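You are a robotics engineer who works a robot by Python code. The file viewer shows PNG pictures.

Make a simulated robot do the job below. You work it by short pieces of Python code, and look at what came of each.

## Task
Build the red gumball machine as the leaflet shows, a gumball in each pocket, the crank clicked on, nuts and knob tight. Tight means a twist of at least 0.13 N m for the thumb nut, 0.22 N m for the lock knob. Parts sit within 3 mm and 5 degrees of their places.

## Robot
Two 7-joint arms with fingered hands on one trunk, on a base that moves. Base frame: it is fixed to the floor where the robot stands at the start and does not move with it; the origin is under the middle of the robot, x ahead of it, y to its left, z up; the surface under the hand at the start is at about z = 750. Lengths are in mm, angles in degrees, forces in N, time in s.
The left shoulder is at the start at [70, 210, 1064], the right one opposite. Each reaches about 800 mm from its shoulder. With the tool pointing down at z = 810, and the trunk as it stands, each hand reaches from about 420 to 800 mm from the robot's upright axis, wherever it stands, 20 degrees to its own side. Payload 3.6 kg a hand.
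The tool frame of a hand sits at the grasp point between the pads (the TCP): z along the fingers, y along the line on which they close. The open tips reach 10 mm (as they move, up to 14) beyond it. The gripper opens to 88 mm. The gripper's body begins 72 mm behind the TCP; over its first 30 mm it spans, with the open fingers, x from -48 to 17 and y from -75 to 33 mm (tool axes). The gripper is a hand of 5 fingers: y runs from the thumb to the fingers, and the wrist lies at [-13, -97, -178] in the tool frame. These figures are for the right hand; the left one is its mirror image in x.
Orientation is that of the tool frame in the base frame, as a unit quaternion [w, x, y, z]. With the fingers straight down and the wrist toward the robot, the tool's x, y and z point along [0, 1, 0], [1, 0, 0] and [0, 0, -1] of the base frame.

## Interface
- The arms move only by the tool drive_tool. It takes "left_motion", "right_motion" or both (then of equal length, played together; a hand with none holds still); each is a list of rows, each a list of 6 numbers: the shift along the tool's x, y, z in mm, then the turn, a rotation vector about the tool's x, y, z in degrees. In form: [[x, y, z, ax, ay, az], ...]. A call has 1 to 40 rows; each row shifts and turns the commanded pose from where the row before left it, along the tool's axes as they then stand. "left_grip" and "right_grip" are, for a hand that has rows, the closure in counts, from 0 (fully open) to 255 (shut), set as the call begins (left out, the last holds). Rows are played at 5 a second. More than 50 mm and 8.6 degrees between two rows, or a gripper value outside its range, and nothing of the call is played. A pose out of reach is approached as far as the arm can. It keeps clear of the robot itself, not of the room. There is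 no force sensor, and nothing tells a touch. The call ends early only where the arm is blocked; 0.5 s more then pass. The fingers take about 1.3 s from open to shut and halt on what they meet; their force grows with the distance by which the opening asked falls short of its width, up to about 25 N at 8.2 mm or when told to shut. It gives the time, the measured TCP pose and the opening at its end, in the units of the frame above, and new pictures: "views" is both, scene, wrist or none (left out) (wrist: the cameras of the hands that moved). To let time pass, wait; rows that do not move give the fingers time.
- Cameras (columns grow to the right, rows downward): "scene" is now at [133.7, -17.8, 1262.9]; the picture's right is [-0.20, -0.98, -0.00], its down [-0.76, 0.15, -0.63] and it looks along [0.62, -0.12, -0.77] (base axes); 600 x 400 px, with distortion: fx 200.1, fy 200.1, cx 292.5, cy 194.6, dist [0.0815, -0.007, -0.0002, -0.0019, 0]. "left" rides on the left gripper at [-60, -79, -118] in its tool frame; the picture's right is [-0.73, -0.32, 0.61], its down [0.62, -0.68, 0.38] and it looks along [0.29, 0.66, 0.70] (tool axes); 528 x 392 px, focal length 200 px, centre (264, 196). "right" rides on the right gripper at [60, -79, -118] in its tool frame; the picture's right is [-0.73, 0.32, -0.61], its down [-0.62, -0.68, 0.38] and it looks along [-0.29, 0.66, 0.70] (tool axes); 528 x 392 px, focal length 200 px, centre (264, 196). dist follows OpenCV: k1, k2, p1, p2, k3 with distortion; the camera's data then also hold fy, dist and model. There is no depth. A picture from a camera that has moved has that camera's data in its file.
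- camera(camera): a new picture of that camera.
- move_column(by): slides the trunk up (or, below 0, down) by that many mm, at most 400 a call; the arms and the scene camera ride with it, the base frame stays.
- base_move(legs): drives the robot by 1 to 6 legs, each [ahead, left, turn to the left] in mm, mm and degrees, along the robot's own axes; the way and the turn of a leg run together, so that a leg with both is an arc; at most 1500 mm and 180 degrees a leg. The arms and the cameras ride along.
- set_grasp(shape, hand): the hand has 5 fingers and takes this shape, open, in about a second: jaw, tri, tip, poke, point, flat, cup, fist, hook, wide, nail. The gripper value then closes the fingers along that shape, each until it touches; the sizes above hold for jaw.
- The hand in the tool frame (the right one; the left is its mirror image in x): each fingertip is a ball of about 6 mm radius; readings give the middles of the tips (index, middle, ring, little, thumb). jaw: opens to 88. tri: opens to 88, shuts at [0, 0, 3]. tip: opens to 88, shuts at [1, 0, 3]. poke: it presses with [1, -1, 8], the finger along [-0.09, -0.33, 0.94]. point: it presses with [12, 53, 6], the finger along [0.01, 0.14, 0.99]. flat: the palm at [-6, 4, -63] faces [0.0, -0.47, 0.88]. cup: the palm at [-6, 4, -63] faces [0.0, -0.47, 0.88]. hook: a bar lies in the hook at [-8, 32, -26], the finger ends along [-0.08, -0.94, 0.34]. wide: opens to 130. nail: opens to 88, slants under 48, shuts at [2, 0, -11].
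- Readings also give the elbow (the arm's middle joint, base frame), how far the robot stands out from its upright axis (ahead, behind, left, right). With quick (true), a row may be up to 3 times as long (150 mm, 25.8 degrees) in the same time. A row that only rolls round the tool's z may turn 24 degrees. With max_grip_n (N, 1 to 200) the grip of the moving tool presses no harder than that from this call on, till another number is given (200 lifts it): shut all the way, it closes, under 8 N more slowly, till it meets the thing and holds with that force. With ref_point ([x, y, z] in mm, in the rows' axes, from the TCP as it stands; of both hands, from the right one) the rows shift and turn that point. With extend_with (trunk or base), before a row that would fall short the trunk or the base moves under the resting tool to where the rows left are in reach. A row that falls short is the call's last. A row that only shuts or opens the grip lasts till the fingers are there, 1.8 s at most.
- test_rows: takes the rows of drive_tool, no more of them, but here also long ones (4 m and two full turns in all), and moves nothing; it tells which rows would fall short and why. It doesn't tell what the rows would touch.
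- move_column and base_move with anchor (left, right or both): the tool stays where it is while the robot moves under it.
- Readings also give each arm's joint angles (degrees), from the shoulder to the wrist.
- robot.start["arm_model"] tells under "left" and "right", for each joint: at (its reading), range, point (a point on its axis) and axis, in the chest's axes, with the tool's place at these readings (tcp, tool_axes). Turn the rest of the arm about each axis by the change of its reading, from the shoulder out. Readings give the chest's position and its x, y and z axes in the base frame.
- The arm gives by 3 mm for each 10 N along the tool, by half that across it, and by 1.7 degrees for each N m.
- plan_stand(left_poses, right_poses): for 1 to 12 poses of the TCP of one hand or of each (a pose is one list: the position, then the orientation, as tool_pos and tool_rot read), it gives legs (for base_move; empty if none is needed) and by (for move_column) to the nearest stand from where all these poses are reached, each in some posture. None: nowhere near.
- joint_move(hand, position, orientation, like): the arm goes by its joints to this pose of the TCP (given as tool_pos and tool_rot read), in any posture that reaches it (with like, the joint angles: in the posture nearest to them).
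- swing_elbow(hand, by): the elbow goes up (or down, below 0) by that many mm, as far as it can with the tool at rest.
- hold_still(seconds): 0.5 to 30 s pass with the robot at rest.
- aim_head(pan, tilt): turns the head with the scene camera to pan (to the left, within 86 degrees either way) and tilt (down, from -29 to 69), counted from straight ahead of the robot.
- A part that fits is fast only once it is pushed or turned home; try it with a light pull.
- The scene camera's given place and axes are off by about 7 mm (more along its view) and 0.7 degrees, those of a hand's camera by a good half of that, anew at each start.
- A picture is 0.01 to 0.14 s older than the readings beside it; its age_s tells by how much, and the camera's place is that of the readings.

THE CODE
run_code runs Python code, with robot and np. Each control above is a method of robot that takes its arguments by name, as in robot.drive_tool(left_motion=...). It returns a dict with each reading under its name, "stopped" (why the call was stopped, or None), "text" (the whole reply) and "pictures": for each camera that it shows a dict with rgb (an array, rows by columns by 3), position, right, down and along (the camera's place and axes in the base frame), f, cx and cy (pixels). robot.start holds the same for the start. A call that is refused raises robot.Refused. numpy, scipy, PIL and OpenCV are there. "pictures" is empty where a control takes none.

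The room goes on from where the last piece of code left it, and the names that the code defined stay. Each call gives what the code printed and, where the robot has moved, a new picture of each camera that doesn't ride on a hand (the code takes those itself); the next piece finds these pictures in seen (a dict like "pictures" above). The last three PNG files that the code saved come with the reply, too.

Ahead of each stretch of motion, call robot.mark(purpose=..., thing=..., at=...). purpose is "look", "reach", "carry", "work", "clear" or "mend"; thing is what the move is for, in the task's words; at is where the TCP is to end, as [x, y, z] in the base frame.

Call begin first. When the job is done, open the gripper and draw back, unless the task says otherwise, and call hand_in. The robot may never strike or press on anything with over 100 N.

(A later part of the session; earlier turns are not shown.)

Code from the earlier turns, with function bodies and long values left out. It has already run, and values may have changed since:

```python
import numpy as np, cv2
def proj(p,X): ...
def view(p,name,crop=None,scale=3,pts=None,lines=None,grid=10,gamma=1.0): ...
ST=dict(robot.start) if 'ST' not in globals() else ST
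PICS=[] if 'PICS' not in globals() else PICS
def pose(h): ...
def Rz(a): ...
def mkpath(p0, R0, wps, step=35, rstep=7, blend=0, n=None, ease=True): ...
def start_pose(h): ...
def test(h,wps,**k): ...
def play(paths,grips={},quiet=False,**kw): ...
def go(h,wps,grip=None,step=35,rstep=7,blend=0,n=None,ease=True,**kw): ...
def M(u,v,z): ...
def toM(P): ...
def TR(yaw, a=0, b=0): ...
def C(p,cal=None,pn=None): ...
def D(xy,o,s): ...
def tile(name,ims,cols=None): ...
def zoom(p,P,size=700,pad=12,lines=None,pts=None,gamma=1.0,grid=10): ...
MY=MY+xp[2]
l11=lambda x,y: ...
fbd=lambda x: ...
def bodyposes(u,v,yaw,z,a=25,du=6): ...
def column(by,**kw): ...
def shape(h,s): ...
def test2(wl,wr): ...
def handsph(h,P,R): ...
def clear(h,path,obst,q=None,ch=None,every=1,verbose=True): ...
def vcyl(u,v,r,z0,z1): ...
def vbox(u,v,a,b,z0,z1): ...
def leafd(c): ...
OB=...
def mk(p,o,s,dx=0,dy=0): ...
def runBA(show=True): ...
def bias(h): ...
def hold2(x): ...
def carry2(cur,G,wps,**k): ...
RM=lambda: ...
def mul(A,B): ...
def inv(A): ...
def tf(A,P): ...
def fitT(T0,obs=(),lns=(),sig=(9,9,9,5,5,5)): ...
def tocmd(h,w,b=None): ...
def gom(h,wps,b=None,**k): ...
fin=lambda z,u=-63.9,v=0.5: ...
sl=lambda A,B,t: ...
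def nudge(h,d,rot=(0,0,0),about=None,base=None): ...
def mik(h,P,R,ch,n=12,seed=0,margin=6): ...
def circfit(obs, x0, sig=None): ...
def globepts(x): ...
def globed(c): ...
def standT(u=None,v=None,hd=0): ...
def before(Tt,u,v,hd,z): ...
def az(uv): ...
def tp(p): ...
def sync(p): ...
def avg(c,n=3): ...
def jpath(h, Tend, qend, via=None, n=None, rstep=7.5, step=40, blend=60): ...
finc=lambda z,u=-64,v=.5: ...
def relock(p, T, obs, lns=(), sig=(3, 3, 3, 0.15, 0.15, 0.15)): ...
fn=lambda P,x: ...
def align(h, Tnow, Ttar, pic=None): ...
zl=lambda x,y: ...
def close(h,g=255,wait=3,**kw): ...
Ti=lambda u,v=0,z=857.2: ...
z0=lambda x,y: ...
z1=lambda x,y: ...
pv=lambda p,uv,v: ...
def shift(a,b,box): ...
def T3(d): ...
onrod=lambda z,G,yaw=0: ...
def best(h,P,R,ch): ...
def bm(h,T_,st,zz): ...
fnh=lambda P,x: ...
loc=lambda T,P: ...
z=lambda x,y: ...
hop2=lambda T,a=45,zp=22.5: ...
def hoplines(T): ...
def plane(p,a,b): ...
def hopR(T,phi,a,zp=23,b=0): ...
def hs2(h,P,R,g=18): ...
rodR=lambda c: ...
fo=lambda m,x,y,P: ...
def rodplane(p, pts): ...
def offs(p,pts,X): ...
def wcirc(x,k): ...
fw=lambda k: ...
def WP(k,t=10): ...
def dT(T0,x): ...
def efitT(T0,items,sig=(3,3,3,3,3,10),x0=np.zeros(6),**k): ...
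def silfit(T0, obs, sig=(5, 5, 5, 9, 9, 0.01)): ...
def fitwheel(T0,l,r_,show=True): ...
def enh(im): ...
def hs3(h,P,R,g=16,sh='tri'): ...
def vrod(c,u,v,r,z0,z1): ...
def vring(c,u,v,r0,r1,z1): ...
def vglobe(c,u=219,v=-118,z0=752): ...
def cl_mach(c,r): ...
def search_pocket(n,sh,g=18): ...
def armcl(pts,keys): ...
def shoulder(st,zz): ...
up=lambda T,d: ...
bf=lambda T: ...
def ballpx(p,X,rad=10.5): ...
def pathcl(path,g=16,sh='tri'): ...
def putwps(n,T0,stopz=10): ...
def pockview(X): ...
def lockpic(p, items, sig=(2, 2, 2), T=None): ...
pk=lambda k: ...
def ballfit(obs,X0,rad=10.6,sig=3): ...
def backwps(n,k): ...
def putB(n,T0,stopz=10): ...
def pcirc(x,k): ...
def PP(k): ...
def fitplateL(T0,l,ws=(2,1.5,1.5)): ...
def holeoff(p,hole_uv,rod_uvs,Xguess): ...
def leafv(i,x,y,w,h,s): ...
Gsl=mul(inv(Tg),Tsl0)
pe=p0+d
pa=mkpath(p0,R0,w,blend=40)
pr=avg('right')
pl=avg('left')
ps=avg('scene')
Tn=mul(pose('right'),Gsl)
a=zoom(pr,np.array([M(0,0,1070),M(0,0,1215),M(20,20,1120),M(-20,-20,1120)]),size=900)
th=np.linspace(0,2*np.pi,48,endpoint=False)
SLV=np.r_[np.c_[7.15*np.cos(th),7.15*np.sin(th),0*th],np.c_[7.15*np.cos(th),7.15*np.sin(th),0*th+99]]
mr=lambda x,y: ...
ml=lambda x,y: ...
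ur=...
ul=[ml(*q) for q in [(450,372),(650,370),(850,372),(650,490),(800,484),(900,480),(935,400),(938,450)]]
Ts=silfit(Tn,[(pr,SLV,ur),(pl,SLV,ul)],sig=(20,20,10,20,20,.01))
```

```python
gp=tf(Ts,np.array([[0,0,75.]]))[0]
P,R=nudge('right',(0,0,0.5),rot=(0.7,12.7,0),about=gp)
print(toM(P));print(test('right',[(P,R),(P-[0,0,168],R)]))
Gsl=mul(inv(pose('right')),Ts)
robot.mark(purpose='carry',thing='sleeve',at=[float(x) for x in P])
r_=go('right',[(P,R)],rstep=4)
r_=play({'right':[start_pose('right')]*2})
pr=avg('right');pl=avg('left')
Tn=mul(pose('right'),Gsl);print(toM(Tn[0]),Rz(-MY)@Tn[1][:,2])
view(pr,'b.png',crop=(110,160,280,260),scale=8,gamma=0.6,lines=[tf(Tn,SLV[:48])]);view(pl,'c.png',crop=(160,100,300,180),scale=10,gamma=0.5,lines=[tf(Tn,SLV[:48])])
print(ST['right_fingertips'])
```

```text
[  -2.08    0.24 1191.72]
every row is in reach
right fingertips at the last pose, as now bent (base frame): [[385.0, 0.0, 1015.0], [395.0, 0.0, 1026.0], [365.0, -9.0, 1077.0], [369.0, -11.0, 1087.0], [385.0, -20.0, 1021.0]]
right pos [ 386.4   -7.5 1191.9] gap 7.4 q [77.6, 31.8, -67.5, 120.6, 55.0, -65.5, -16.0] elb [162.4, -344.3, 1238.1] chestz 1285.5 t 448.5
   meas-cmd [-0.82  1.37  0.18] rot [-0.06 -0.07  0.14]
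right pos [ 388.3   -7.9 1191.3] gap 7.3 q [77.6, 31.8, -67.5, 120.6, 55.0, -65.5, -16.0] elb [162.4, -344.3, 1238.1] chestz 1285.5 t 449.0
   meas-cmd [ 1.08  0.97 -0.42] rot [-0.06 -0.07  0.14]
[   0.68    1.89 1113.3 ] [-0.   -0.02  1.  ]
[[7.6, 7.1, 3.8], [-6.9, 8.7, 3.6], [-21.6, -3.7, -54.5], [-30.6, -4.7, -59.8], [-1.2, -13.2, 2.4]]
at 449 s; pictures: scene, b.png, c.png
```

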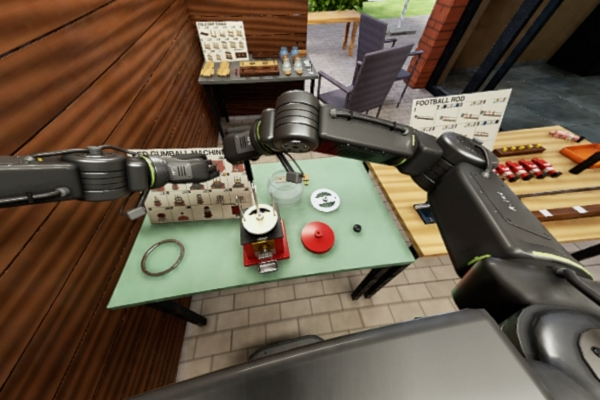

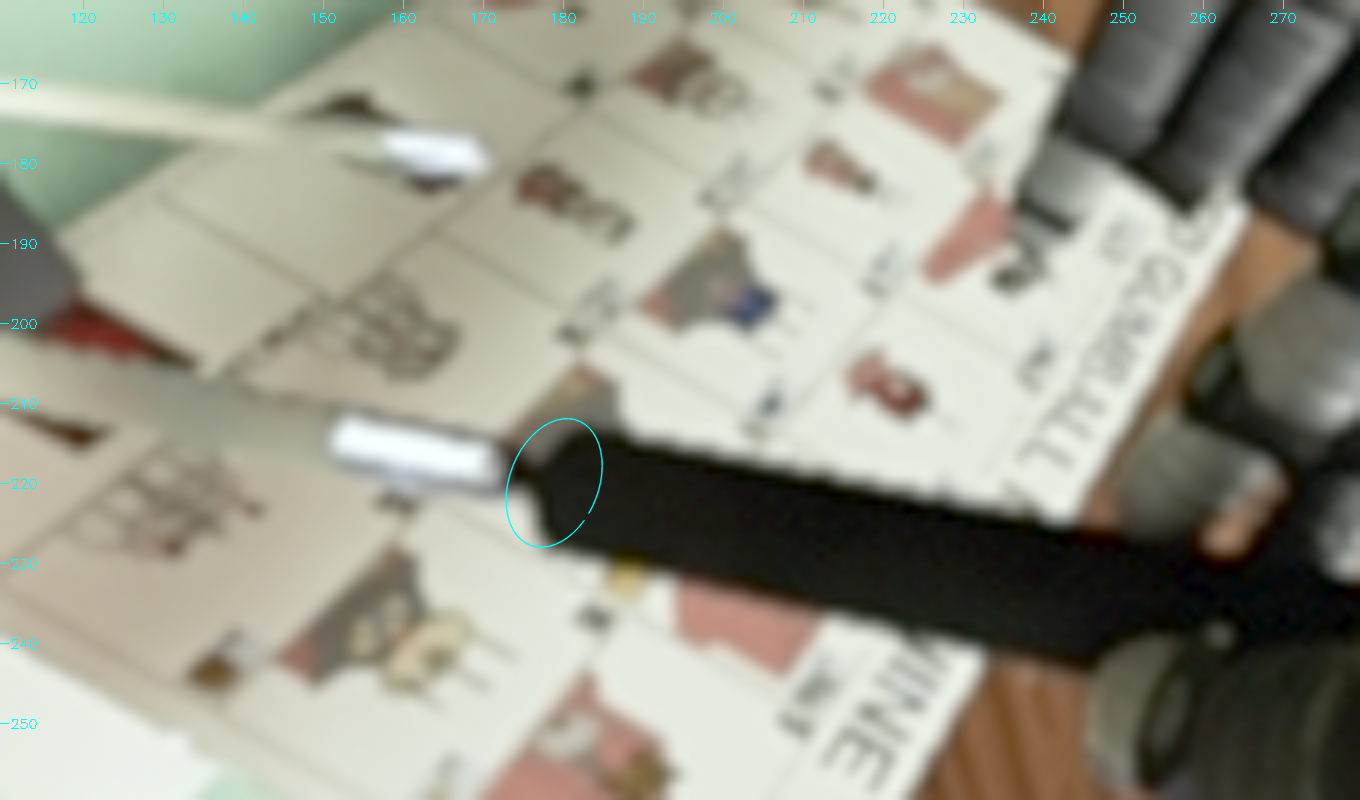

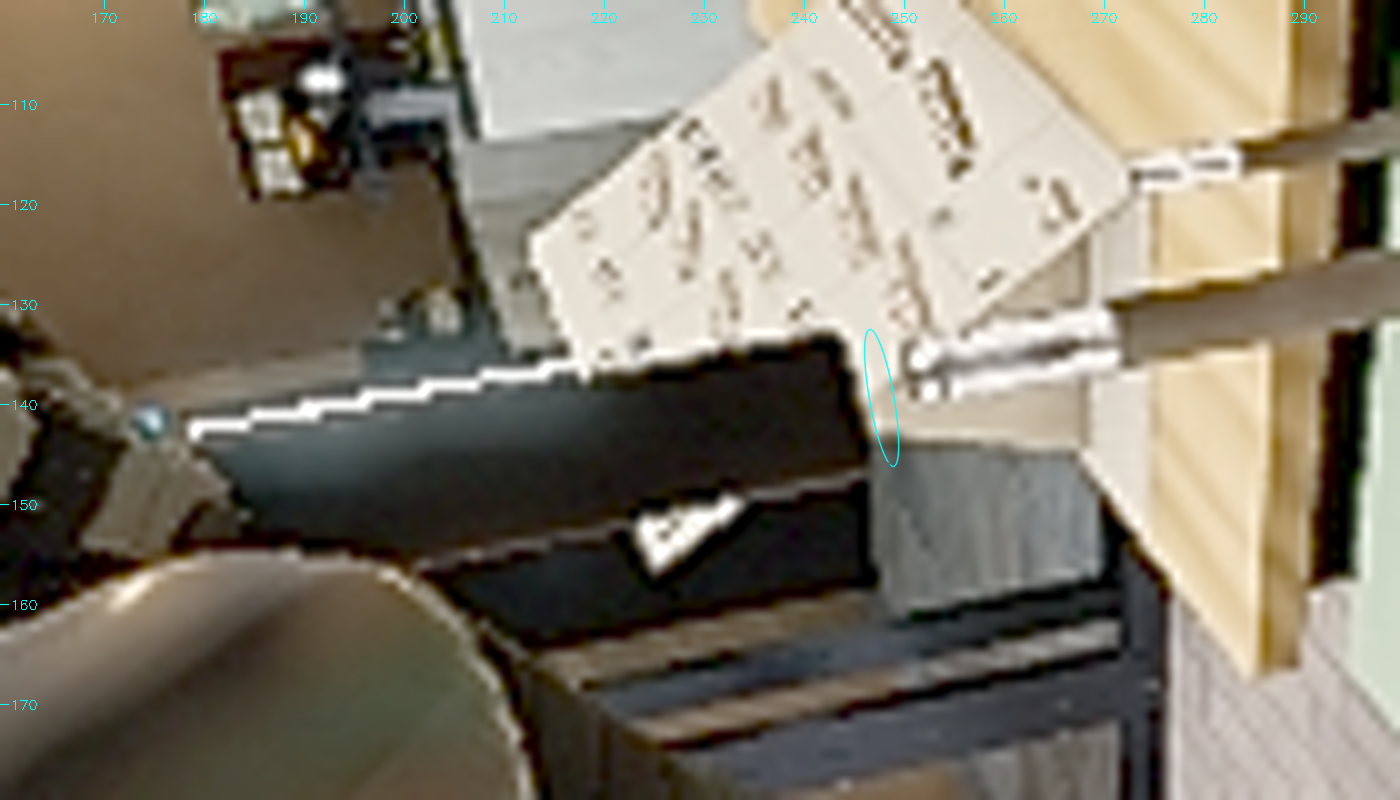

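```python
from scipy.ndimage import map_coordinates
def prof(p,a,b,w=14,n=40):
    a=np.array(a,float);b=np.array(b,float);d=(b-a)/np.linalg.norm(b-a);nn=np.array([-d[1],d[0]])
    s=np.arange(-w,w+.01,.5);t=np.linspace(0,1,n)
    G=a+t[:,None,None]*(b-a)+s[None,:,None]*nn
    im=p['rgb'].astype(float)
    return s,np.stack([map_coordinates(im[...,k],[G[...,1],G[...,0]],order=1) for k in range(3)],-1).mean(0)
def strip(p,z0,z1,w=14,c=(0,0),s=10):
    # picture resampled in the vertical plane through the centre rod that faces the camera (mm grid)
    cam=C(p);o=M(c[0],c[1],0);d=o-cam['position'];d[2]=0;d/=np.linalg.norm(d);n=np.array([d[1],-d[0],0])
    ss=np.arange(-w,w+1e-6,1/s);zz=np.arange(z1,z0,-1/s)
    X=o+ss[None,:,None]*n+zz[:,None,None]*np.array([0,0,1.])
    uv=proj(cam,X.reshape(-1,3)).reshape(len(zz),len(ss),2).astype(np.float32)
    im=cv2.remap(p['rgb'],uv[...,0],uv[...,1],cv2.INTER_CUBIC)
    im=(255*(im/255.)**0.6).astype(np.uint8).copy()
    for k in range(-int(w//5)*5,int(w)+1,5):
        x=int((k+w)*s);cv2.line(im,(x,0),(x,12),(0,255,255),1);cv2.putText(im,str(k),(x-8,26),0,.4,(0,255,255),1)
    for z in range(int(np.ceil(z0/10))*10,int(z1)+1,10):
        y=int((z1-z)*s);cv2.line(im,(0,y),(10,y),(0,255,255),1);cv2.putText(im,str(z),(12,y+4),0,.4,(0,255,255),1)
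    print(p['cam'],'right of the strip =',(Rz(-MY)@n).round(2),'x=0 at px',w*s)
    return im
import cv2
tile('a.png',[strip(pr,1050,1160,20),strip(pl,1050,1160,20)])
```

```text
right right of the strip = [ 0.52 -0.85  0.  ] x=0 at px 200
left right of the strip = [-0.92 -0.4   0.  ] x=0 at px 200
at 449 s; pictures: a.png
```

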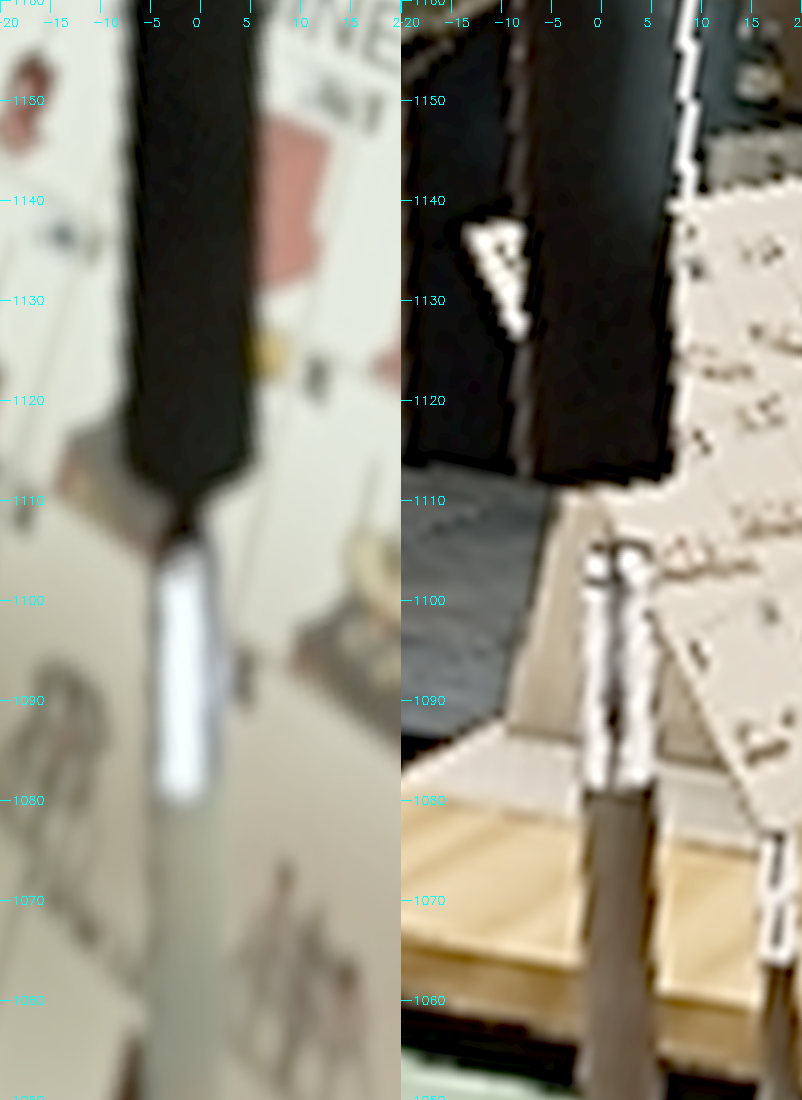

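```python
P,R=nudge('right',(-1.55,-0.4,-3))
robot.mark(purpose='carry',thing='sleeve',at=[float(x) for x in P-[0,0,163]])
r_=go('right',[(P,R)],n=2)
pr=avg('right');pl=avg('left')
tile('a.png',[strip(pr,1070,1160,20),strip(pl,1070,1160,20)])
```

```text
right pos [ 384.8   -8.3 1187.7] gap 7.3 q [77.1, 32.1, -67.7, 121.2, 54.4, -65.4, -15.7] elb [157.8, -344.2, 1233.6] chestz 1285.5 t 449.8
   meas-cmd [-0.82  0.68 -1.02] rot [-0.06 -0.07  0.14]
right right of the strip = [ 0.53 -0.85  0.  ] x=0 at px 200
left right of the strip = [-0.92 -0.4   0.  ] x=0 at px 200
at 450 s; pictures: scene, a.png
```

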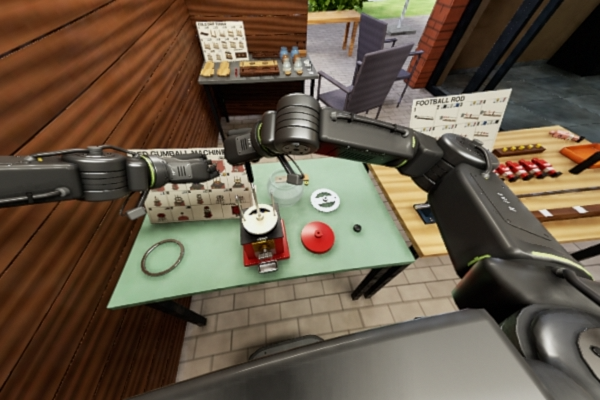

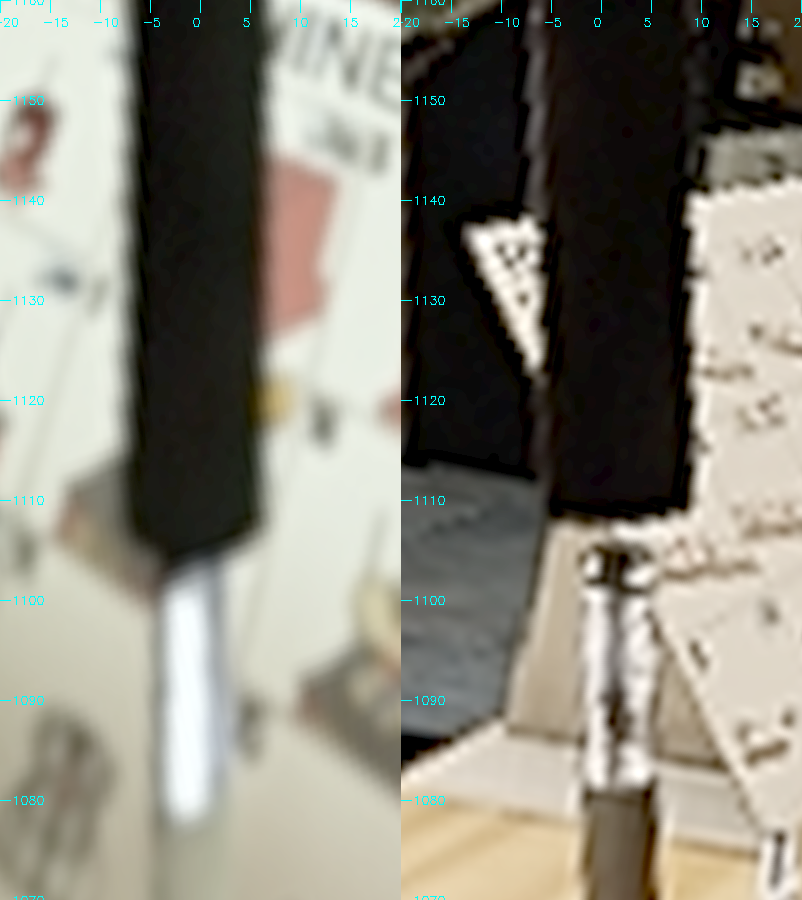

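```python
P,R=nudge('right',(0,0,-15))
r_=go('right',[(P,R)],n=5,ease=False)
pr=avg('right');pl=avg('left')
tile('a.png',[strip(pr,1050,1160,20),strip(pl,1050,1160,20)]);print(ST['right_fingertips'])
```

```text
right pos [ 385.7   -8.6 1172.8] gap 7.3 q [75.2, 32.4, -68.7, 121.4, 52.2, -64.2, -15.6] elb [158.8, -348.1, 1227.0] chestz 1285.5 t 451.3
   meas-cmd [ 0.08  0.38 -0.92] rot [ 0.05 -0.08  0.18]
right right of the strip = [ 0.53 -0.85  0.  ] x=0 at px 200
left right of the strip = [-0.92 -0.4   0.  ] x=0 at px 200
[[7.6, 7.1, 3.8], [-6.9, 8.7, 3.6], [-21.6, -3.7, -54.5], [-30.6, -4.7, -59.8], [-1.2, -13.2, 2.4]]
at 451 s; pictures: scene, a.png
```

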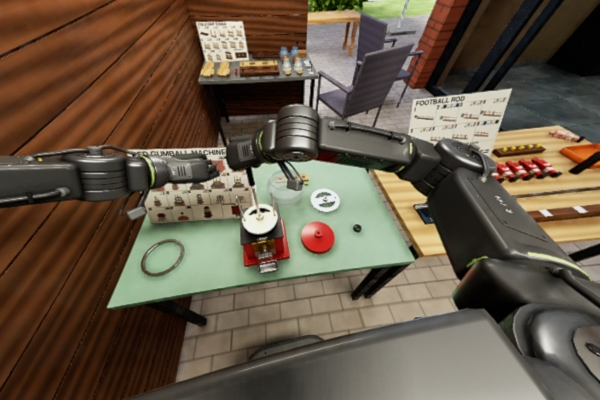

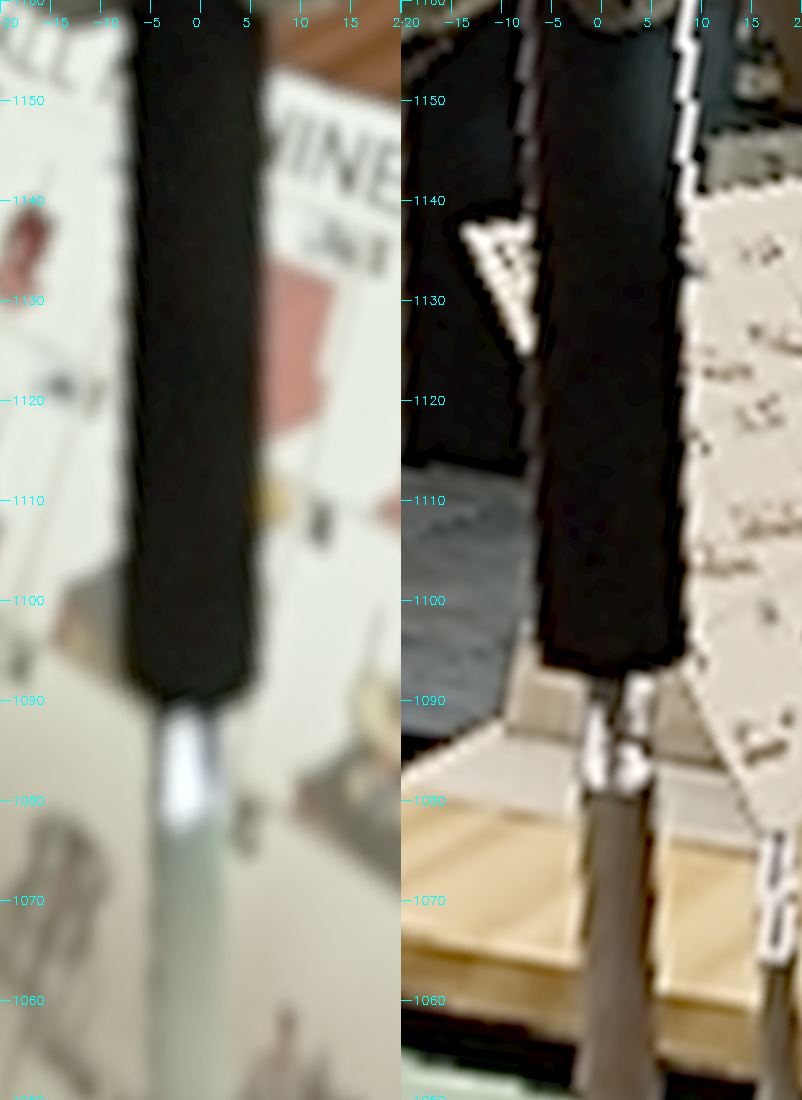

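```python
def rodcl(h,P,R,g,sh):
    c,r=hs3(h,P,R,g,sh);m=np.array([toM(x) for x in c]);out={}
    for k,(u,v,rr,zt) in dict(rod=(-.5,0,4,1105.7),L=(0,49,2.5,1061.3),R=(0,-49,2.5,1061.3)).items():
        d=np.hypot(np.hypot(m[:,0]-u,m[:,1]-v),np.maximum(m[:,2]-zt,0))-r-rr;i=d.argmin();out[k]=(round(float(d[i]),1),int(i))
    return out
p0,R0=start_pose('right')
for dz in [0,60,90,110,130,148]:
    print(dz,rodcl('right',p0-[0,0,dz],R0,11,'tri'),rodcl('right',p0-[0,0,dz],R0,21,'tri'))
pe=p0-[0,0,146]
print(test('right',[(pe,R0)]))
```

```text
0 {'rod': (51.8, 0), 'L': (104.1, 0), 'R': (108.3, 16)} {'rod': (54.2, 0), 'L': (101.1, 0), 'R': (105.3, 16)}
60 {'rod': (1.1, 0), 'L': (52.0, 0), 'R': (54.6, 16)} {'rod': (10.2, 0), 'L': (46.1, 0), 'R': (49.1, 16)}
90 {'rod': (0.2, 4), 'L': (34.5, 0), 'R': (33.3, 17)} {'rod': (9.7, 4), 'L': (25.5, 0), 'R': (26.0, 16)}
110 {'rod': (0.2, 4), 'L': (27.3, 5), 'R': (22.0, 18)} {'rod': (3.7, 12), 'L': (18.6, 5), 'R': (14.6, 17)}
130 {'rod': (0.2, 4), 'L': (22.3, 6), 'R': (15.8, 18)} {'rod': (2.6, 15), 'L': (14.1, 6), 'R': (12.5, 18)}
148 {'rod': (0.2, 4), 'L': (21.8, 6), 'R': (15.8, 18)} {'rod': (2.6, 15), 'L': (13.4, 6), 'R': (12.5, 18)}
every row is in reach
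right fingertips at the last pose, as now bent (base frame): [[383.0, 0.0, 1019.0], [394.0, 0.0, 1029.0], [363.0, -8.0, 1082.0], [367.0, -10.0, 1091.0], [384.0, -20.0, 1025.0]]
at 451 s; pictures: scene
```

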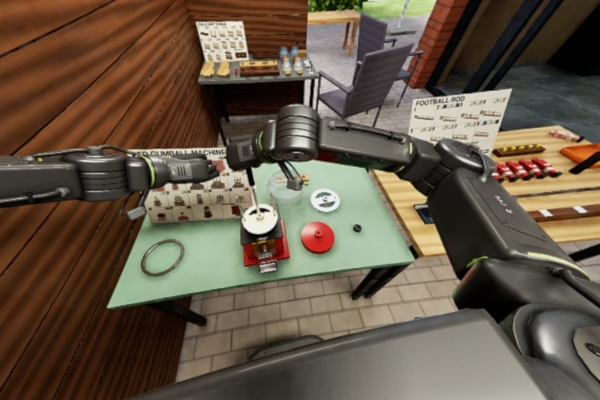

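```python
r_=go('right',[(pe,R0)],step=12)
pr=avg('right');pl=avg('left')
tile('a.png',[strip(pr,920,1110,30,s=5),strip(pl,920,1110,30,s=5)]);print(ST['right_fingertips'])
view(pl,'c.png',crop=(220,50,440,200),scale=6)
```

```text
right pos [ 381.9   -8.1 1027.2] gap 7.1 q [57.3, 33.6, -76.8, 117.2, 30.9, -51.2, -15.8] elb [121.6, -344.9, 1144.8] chestz 1284.8 t 454.5
   meas-cmd [-3.72  0.88 -0.52] rot [-0.45 -0.4   0.12]
right right of the strip = [ 0.52 -0.86  0.  ] x=0 at px 150
left right of the strip = [-0.92 -0.4   0.  ] x=0 at px 150
[[7.6, 7.1, 3.8], [-7.0, 9.9, 4.4], [-21.6, -3.7, -54.5], [-31.0, -5.0, -59.7], [-1.2, -13.2, 2.4]]
at 455 s; pictures: scene, a.png, c.png
```

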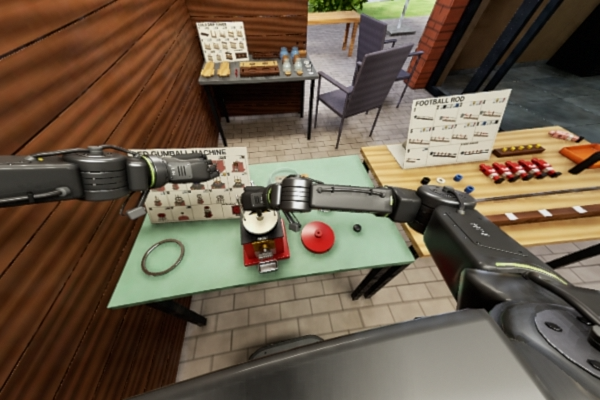

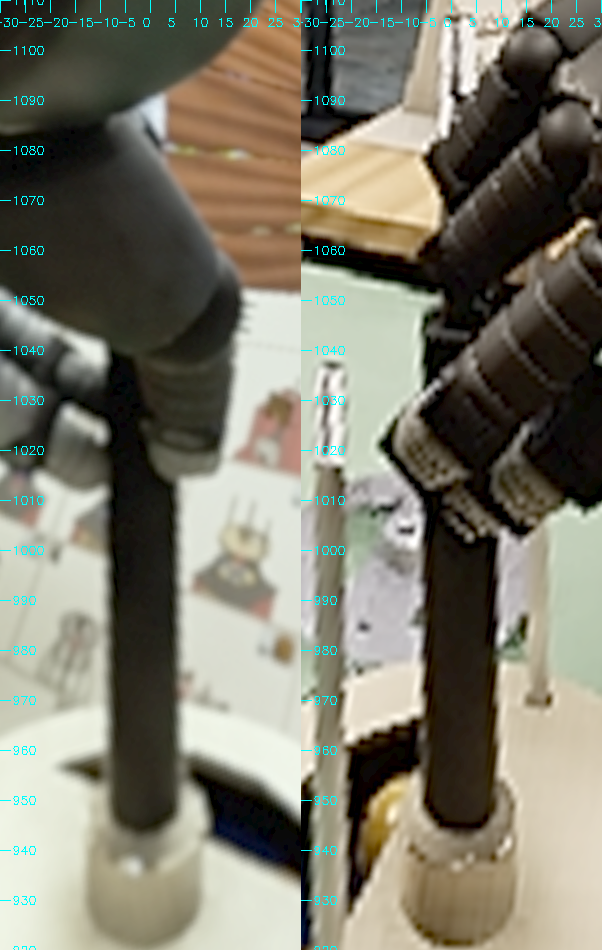

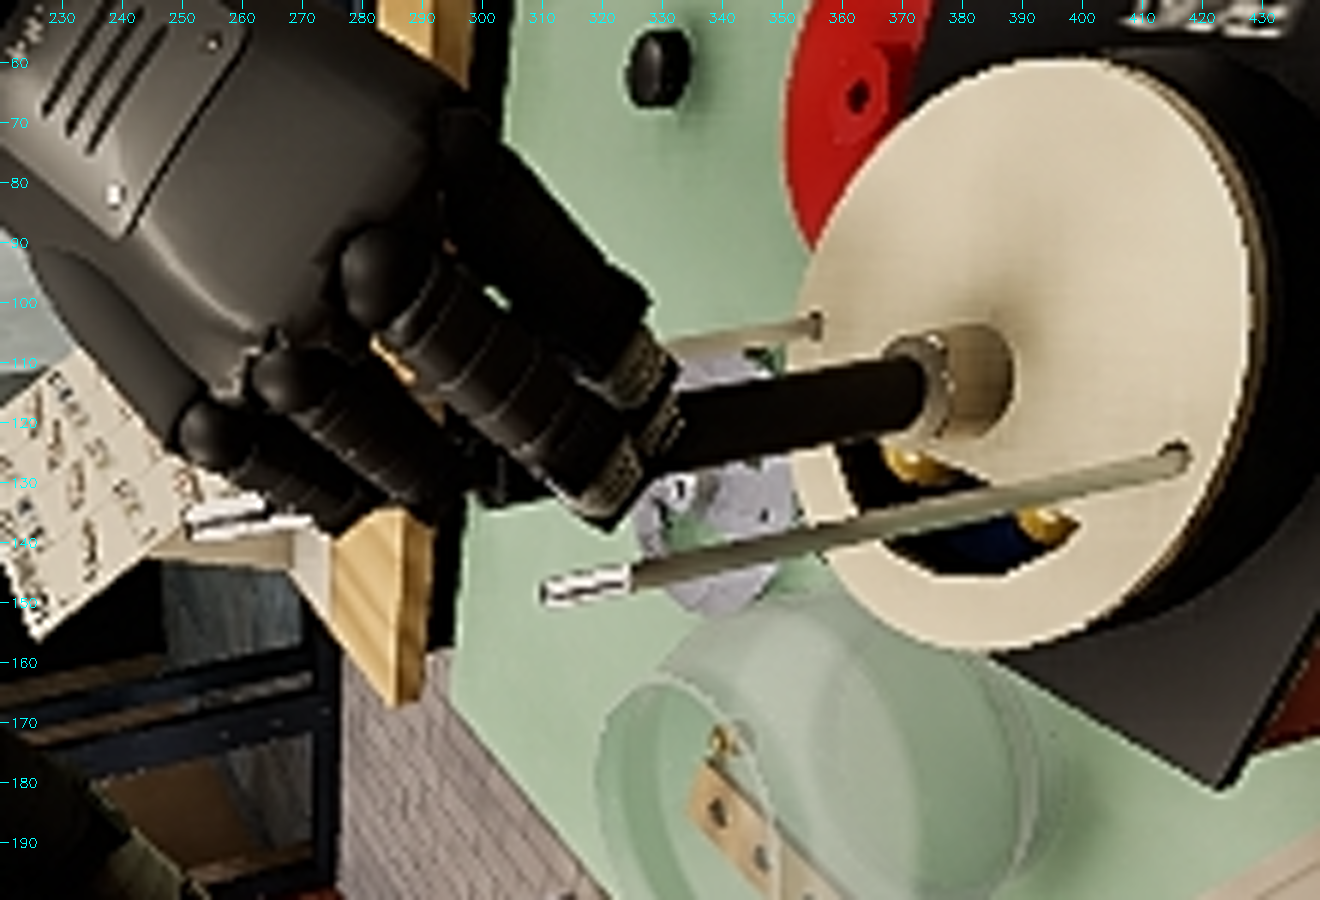

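```python
RC=np.array([18.3,372.8])
l0=start_pose('left')
print(ST['left_joints'] if 'left_joints' in ST else [k for k in ST])
for yaw in [-45,-30,-15,0,15,30]:
    t=RC-64.2*np.array([np.cos(np.radians(yaw)),np.sin(np.radians(yaw))])
    w=[(M(0,220,1080),sl(l0[1],TR(yaw),.4)),(M(t[0],t[1],850),TR(yaw)),(M(t[0],t[1],765),TR(yaw))]
    pa=mkpath(*l0,w,blend=40)
    print(yaw,t.round(1),len(pa),test('left',w))
    clear('left',pa,{k:OB[k] for k in ['rod','rodL','leaf','hop','body','wall','table']})
```

```text
['stopped', 'text', 't', 'left_tool_pos', 'left_tool_rot', 'left_finger_gap', 'left_shape', 'left_fingertips', 'left_joint angles', 'left_elbow', 'right_tool_pos', 'right_tool_rot', 'right_finger_gap', 'right_shape', 'right_fingertips', 'right_joint angles', 'right_elbow', 'trunk travel left (down, up)', 'robot x, y, heading', 'stands out', 'chest position', 'chest axes', 'head pan, tilt', 'pictures', 'arm_model', "left joints allow a turn about the tool's z of", "right joints allow a turn about the tool's z of", 'stopped in row 4 (right hand)', 'cut short']
-45 [-27.1 418.2] 17 every row is in reach
left fingertips at the last pose, as now bent (base frame): [[453.0, 388.0, 762.0], [445.0, 413.0, 805.0], [454.0, 424.0, 812.0], [462.0, 430.0, 817.0], [428.0, 426.0, 763.0]]
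left rows 17 ikerr 0.3 {'rod': (70, 0, 'hand0'), 'rodL': (61, 0, 'hand0'), 'leaf': (140, 16, 'hand2'), 'hop': (197, 5, 'hand0'), 'body': (202, 6, 'hand0'), 'wall': (-4, 8, 'fore'), 'table': (3, 16, 'hand3')} q [  49   54  -98   45  161  -38 -103]
-30 [-37.3 404.9] 18 every row is in reach
left fingertips at the last pose, as now bent (base frame): [[445.0, 380.0, 762.0], [430.0, 403.0, 805.0], [437.0, 415.0, 812.0], [443.0, 424.0, 817.0], [411.0, 411.0, 763.0]]
left rows 18 ikerr 0.3 {'rod': (69, 0, 'hand0'), 'rodL': (61, 0, 'hand0'), 'leaf': (152, 17, 'hand2'), 'hop': (197, 7, 'hand0'), 'body': (202, 7, 'hand0'), 'wall': (-5, 9, 'fore'), 'table': (3, 17, 'hand3')} q [ 46  60 -94  62 154 -18 -85]
-15 [-43.7 389.4] 18 every row is in reach
left fingertips at the last pose, as now bent (base frame): [[439.0, 371.0, 762.0], [419.0, 389.0, 805.0], [422.0, 403.0, 812.0], [426.0, 413.0, 817.0], [398.0, 391.0, 763.0]]
left rows 18 ikerr 0.3 {'rod': (68, 0, 'hand0'), 'rodL': (61, 0, 'hand0'), 'leaf': (163, 17, 'hand1'), 'hop': (196, 7, 'hand0'), 'body': (201, 7, 'hand0'), 'wall': (-8, 9, 'fore'), 'table': (3, 17, 'hand3')} q [  52   63 -106   74   26   -1   59]
0 [-45.9 372.8] 20 every row is in reach
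left fingertips at the last pose, as now bent (base frame): [[436.0, 361.0, 762.0], [412.0, 373.0, 805.0], [412.0, 387.0, 812.0], [412.0, 397.0, 817.0], [391.0, 370.0, 763.0]]
left rows 20 ikerr 0.1 {'rod': (68, 0, 'hand0'), 'rodL': (61, 0, 'hand0'), 'leaf': (166, 19, 'hand0'), 'hop': (196, 9, 'hand0'), 'body': (201, 9, 'hand0'), 'wall': (-7, 10, 'fore'), 'table': (3, 19, 'hand3')} q [  58   61 -115   82   -5  -19  106]
15 [-43.7 356.2] 21 every row is in reach
left fingertips at the last pose, as now bent (base frame): [[436.0, 350.0, 762.0], [409.0, 356.0, 805.0], [405.0, 369.0, 812.0], [403.0, 379.0, 817.0], [390.0, 347.0, 763.0]]
left rows 21 ikerr 0.2 {'rod': (68, 0, 'hand0'), 'rodL': (61, 0, 'hand0'), 'leaf': (163, 20, 'hand0'), 'hop': (192, 20, 'hand12'), 'body': (196, 20, 'hand12'), 'wall': (-4, 9, 'fore'), 'table': (3, 20, 'hand3')} q [  62   57 -121   86    3  -34  116]
30 [-37.3 340.7] 23 every row is in reach
left fingertips at the last pose, as now bent (base frame): [[438.0, 340.0, 762.0], [411.0, 338.0, 805.0], [403.0, 350.0, 812.0], [399.0, 359.0, 817.0], [394.0, 325.0, 763.0]]
left rows 23 ikerr 0.2 {'rod': (67, 0, 'hand0'), 'rodL': (61, 0, 'hand0'), 'leaf': (158, 22, 'hand0'), 'hop': (160, 21, 'hand12'), 'body': (164, 21, 'hand12'), 'wall': (-1, 9, 'fore'), 'table': (3, 22, 'hand3')} q [  62   53 -119   87   13  -47  121]
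at 455 s; pictures: scene
```

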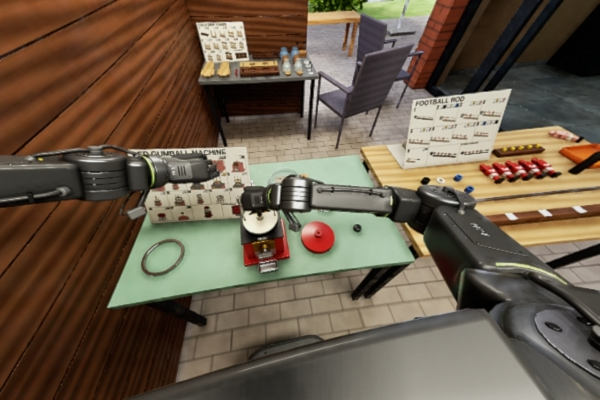

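```python
print(ST['left_joint angles'],toM(np.array(ST['left_elbow'])),[j['range'] for j in robot.start['arm_model']['left']['joints']] if 'joints' in robot.start['arm_model']['left'] else robot.start['arm_model']['left'].keys())
def pinchpt(c,yaw,r=64.2): return np.array(c)-r*np.array([np.cos(np.radians(yaw)),np.sin(np.radians(yaw))])
for yaw,yaw2 in [(15,-15),(30,0),(30,-20),(0,-20)]:
    t=pinchpt(RC,yaw);t2=pinchpt((0,0),yaw2)
    w=[(M(-20,130,1080),sl(l0[1],TR(yaw),.45)),(M(-40,230,950),sl(l0[1],TR(yaw),.85)),(M(t[0],t[1],830),TR(yaw)),(M(t[0],t[1],765),TR(yaw))]
    w2=[(M(t[0],t[1],850),TR(yaw)),(M(-60,200,1090),TR((yaw+yaw2)/2)),(M(t2[0],t2[1]+90,1140),TR(yaw2)),(M(t2[0],t2[1],1140),TR(yaw2)),(M(t2[0],t2[1],945),TR(yaw2))]
    pa=mkpath(*l0,w,blend=40);pb=mkpath(*w[-1],w2,blend=30)
    print(yaw,t.round(1),len(pa),len(pb),test('left',w+w2))
    clear('left',pa+pb,{k:OB[k] for k in ['rod','rodL','leaf','hop','body','wall','table']})
```

```text
[127.4, 50.4, -142.8, 119.9, 25.4, -3.7, 14.1] [-254.51  411.34 1393.9 ] dict_keys(['at', 'range', 'point', 'axis', 'slides', 'tcp', 'tool_axes'])
15 [-43.7 356.2] 23 24 every row is in reach
left fingertips at the last pose, as now bent (base frame): [[352.0, 9.0, 942.0], [331.0, 27.0, 985.0], [335.0, 41.0, 992.0], [338.0, 50.0, 997.0], [310.0, 29.0, 943.0]]
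left rows 47 ikerr 0.3 {'rod': (17, 46, 'hand0'), 'rodL': (8, 43, 'hand2'), 'leaf': (163, 22, 'hand0'), 'hop': (34, 46, 'hand1'), 'body': (38, 46, 'hand1'), 'wall': (-1, 30, 'fore'), 'table': (3, 22, 'hand3')} q [  84   30 -116  119   30  -66   95]
30 [-37.3 340.7] 25 24 every row is in reach
left fingertips at the last pose, as now bent (base frame): [[348.0, -1.0, 942.0], [324.0, 10.0, 985.0], [324.0, 25.0, 992.0], [325.0, 35.0, 997.0], [303.0, 7.0, 943.0]]
left rows 49 ikerr 0.3 {'rod': (17, 48, 'hand0'), 'rodL': (20, 45, 'hand2'), 'leaf': (158, 24, 'hand0'), 'hop': (34, 48, 'hand1'), 'body': (38, 48, 'hand1'), 'wall': (10, 31, 'fore'), 'table': (3, 24, 'hand3')} q [  92   17 -125  117   37  -73  119]
30 [-37.3 340.7] 25 24 every row is in reach
left fingertips at the last pose, as now bent (base frame): [[354.0, 12.0, 942.0], [335.0, 31.0, 985.0], [339.0, 45.0, 992.0], [344.0, 54.0, 997.0], [314.0, 36.0, 943.0]]
left rows 49 ikerr 0.3 {'rod': (17, 48, 'hand0'), 'rodL': (4, 45, 'hand2'), 'leaf': (158, 24, 'hand0'), 'hop': (34, 48, 'hand1'), 'body': (38, 48, 'hand1'), 'wall': (7, 32, 'fore'), 'table': (3, 24, 'hand3')} q [  79   34 -110  119   29  -64   85]
0 [-45.9 372.8] 22 24 every row is in reach
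left fingertips at the last pose, as now bent (base frame): [[354.0, 12.0, 942.0], [335.0, 31.0, 985.0], [339.0, 45.0, 992.0], [344.0, 54.0, 997.0], [314.0, 36.0, 943.0]]
left rows 46 ikerr 0.2 {'rod': (17, 45, 'hand0'), 'rodL': (4, 42, 'hand2'), 'leaf': (166, 21, 'hand0'), 'hop': (34, 45, 'hand1'), 'body': (38, 45, 'hand1'), 'wall': (-7, 28, 'fore'), 'table': (3, 21, 'hand3')} q [  89   30 -122  119   30  -59   95]
at 455 s; pictures: scene
```

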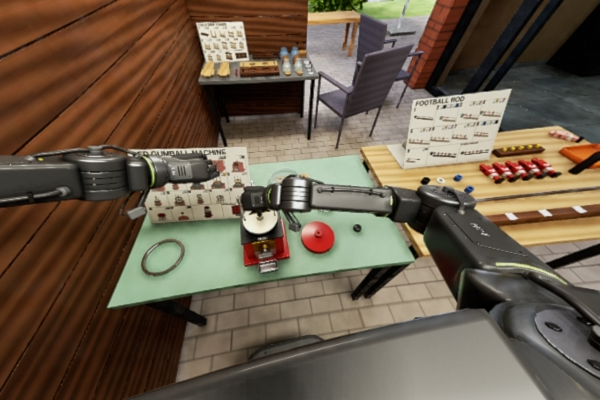

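```python
GP=np.array([M(219+a,-118+b,z) for a in(-90,90) for b in(-90,90) for z in(752,885)])
cand=[]
for i,p in (PICS.items() if isinstance(PICS,dict) else enumerate(PICS)):
    c=C(p);g=M(219,-118,820);d=g-c['position'];dist=np.linalg.norm(d)
    if d@c['along']/dist>0.6 and dist<420:
        uv=proj(c,g[None])[0]
        if 30<uv[0]<500 and 30<uv[1]<362: cand.append((i,p['cam'],int(dist),toM(c['position']).round(0).tolist(),uv.round(0).tolist()))
for c in cand: print(c)
```

```text
(1, 'left', 351, [124.0, -31.0, 1147.0], [464.0, 200.0])
(14, 'left', 338, [-28.0, 81.0, 938.0], [144.0, 243.0])
(16, 'left', 326, [-12.0, 81.0, 937.0], [120.0, 238.0])
(18, 'left', 325, [-13.0, 82.0, 931.0], [116.0, 238.0])
(20, 'left', 319, [-1.0, 81.0, 937.0], [100.0, 229.0])
(21, 'left', 323, [-4.0, 81.0, 943.0], [101.0, 232.0])
(22, 'left', 318, [-1.0, 80.0, 936.0], [97.0, 228.0])
(24, 'left', 321, [-4.0, 82.0, 934.0], [94.0, 229.0])
(35, 'right', 376, [-106.0, -139.0, 1010.0], [228.0, 351.0])
(76, 'right', 230, [287.0, -306.0, 935.0], [233.0, 71.0])
(125, 'right', 419, [-165.0, -53.0, 976.0], [236.0, 281.0])
(146, 'right', 406, [-150.0, -37.0, 970.0], [169.0, 314.0])
(148, 'right', 399, [-150.0, -33.0, 945.0], [184.0, 317.0])
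(151, 'right', 398, [-150.0, -28.0, 941.0], [186.0, 317.0])
(155, 'right', 234, [261.0, -286.0, 978.0], [97.0, 161.0])
(156, 'right', 187, [262.0, -281.0, 901.0], [48.0, 73.0])
(157, 'right', 187, [262.0, -281.0, 901.0], [49.0, 73.0])
(186, 'right', 391, [2.0, -215.0, 1131.0], [141.0, 304.0])
(191, 'right', 391, [2.0, -215.0, 1131.0], [141.0, 304.0])
(193, 'right', 390, [3.0, -214.0, 1131.0], [139.0, 305.0])
(195, 'right', 390, [3.0, -214.0, 1131.0], [139.0, 305.0])
(197, 'right', 390, [3.0, -214.0, 1131.0], [139.0, 305.0])
(199, 'right', 390, [3.0, -214.0, 1131.0], [139.0, 305.0])
(201, 'right', 390, [3.0, -214.0, 1131.0], [139.0, 305.0])
(203, 'right', 390, [3.0, -214.0, 1131.0], [139.0, 305.0])
(205, 'right', 324, [-77.0, -243.0, 869.0], [247.0, 262.0])
(206, 'right', 281, [-33.0, -242.0, 845.0], [263.0, 255.0])
(208, 'right', 281, [-33.0, -242.0, 845.0], [263.0, 255.0])
(210, 'right', 283, [-33.0, -245.0, 845.0], [264.0, 253.0])
at 455 s; pictures: none, as the robot has not moved
```

```python
def strip2(p,z0,z1,w,c,s=3,gam=1.,cl=True,lines=()):
    cam=C(p);o=M(c[0],c[1],0);d=o-cam['position'];d[2]=0;d/=np.linalg.norm(d);n=np.array([d[1],-d[0],0])
    ss=np.arange(-w,w+1e-6,1/s);zz=np.arange(z1,z0,-1/s)
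    X=o+ss[None,:,None]*n+zz[:,None,None]*np.array([0,0,1.])
    uv=proj(cam,X.reshape(-1,3)).reshape(len(zz),len(ss),2).astype(np.float32)
    im=cv2.remap(p['rgb'],uv[...,0],uv[...,1],cv2.INTER_CUBIC)
    im=(255*(im/255.)**gam).astype(np.uint8).copy()
    if cl:
        lab=cv2.cvtColor(im,cv2.COLOR_RGB2LAB);lab[...,0]=cv2.createCLAHE(3,(4,4)).apply(lab[...,0]);im=cv2.cvtColor(lab,cv2.COLOR_LAB2RGB)
    st=20 if s<5 else 10
    for k in range(-int(w//st)*st,int(w)+1,st):
        x=int((k+w)*s);cv2.line(im,(x,0),(x,8),(0,255,255),1);cv2.putText(im,str(k),(x-10,20),0,.35,(0,255,255),1)
    for z in range(int(np.ceil(z0/st))*st,int(z1)+1,st):
        y=int((z1-z)*s);cv2.line(im,(0,y),(8,y),(0,255,255),1);cv2.putText(im,str(z),(10,y+4),0,.35,(0,255,255),1)
    for L in lines:
        L=np.asarray(L);r=L-cam['position'];t=((o-cam['position'])@d)/(r@d);Y=cam['position']+r*t[:,None]
        q=np.c_[((Y-o)@n+w)*s,(z1-Y[:,2])*s]
        cv2.polylines(im,[np.round(q*16).astype(np.int32)],False,(255,255,0),1,cv2.LINE_AA,4)
    cv2.putText(im,str(p['id']),(im.shape[1]-40,im.shape[0]-8),0,.5,(255,255,0),1)
    return im
tile('a.png',[strip2(PICS[i],715,925,110,(219,-118),s=4) for i in (205,206)])
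tile('b.png',[strip2(PICS[i],715,925,110,(219,-118),s=4) for i in (76,156)])
tile('c.png',[strip2(PICS[i],715,925,110,(219,-118),s=4) for i in (155,24)])
```

```text
at 455 s; pictures: a.png, b.png, c.png
```

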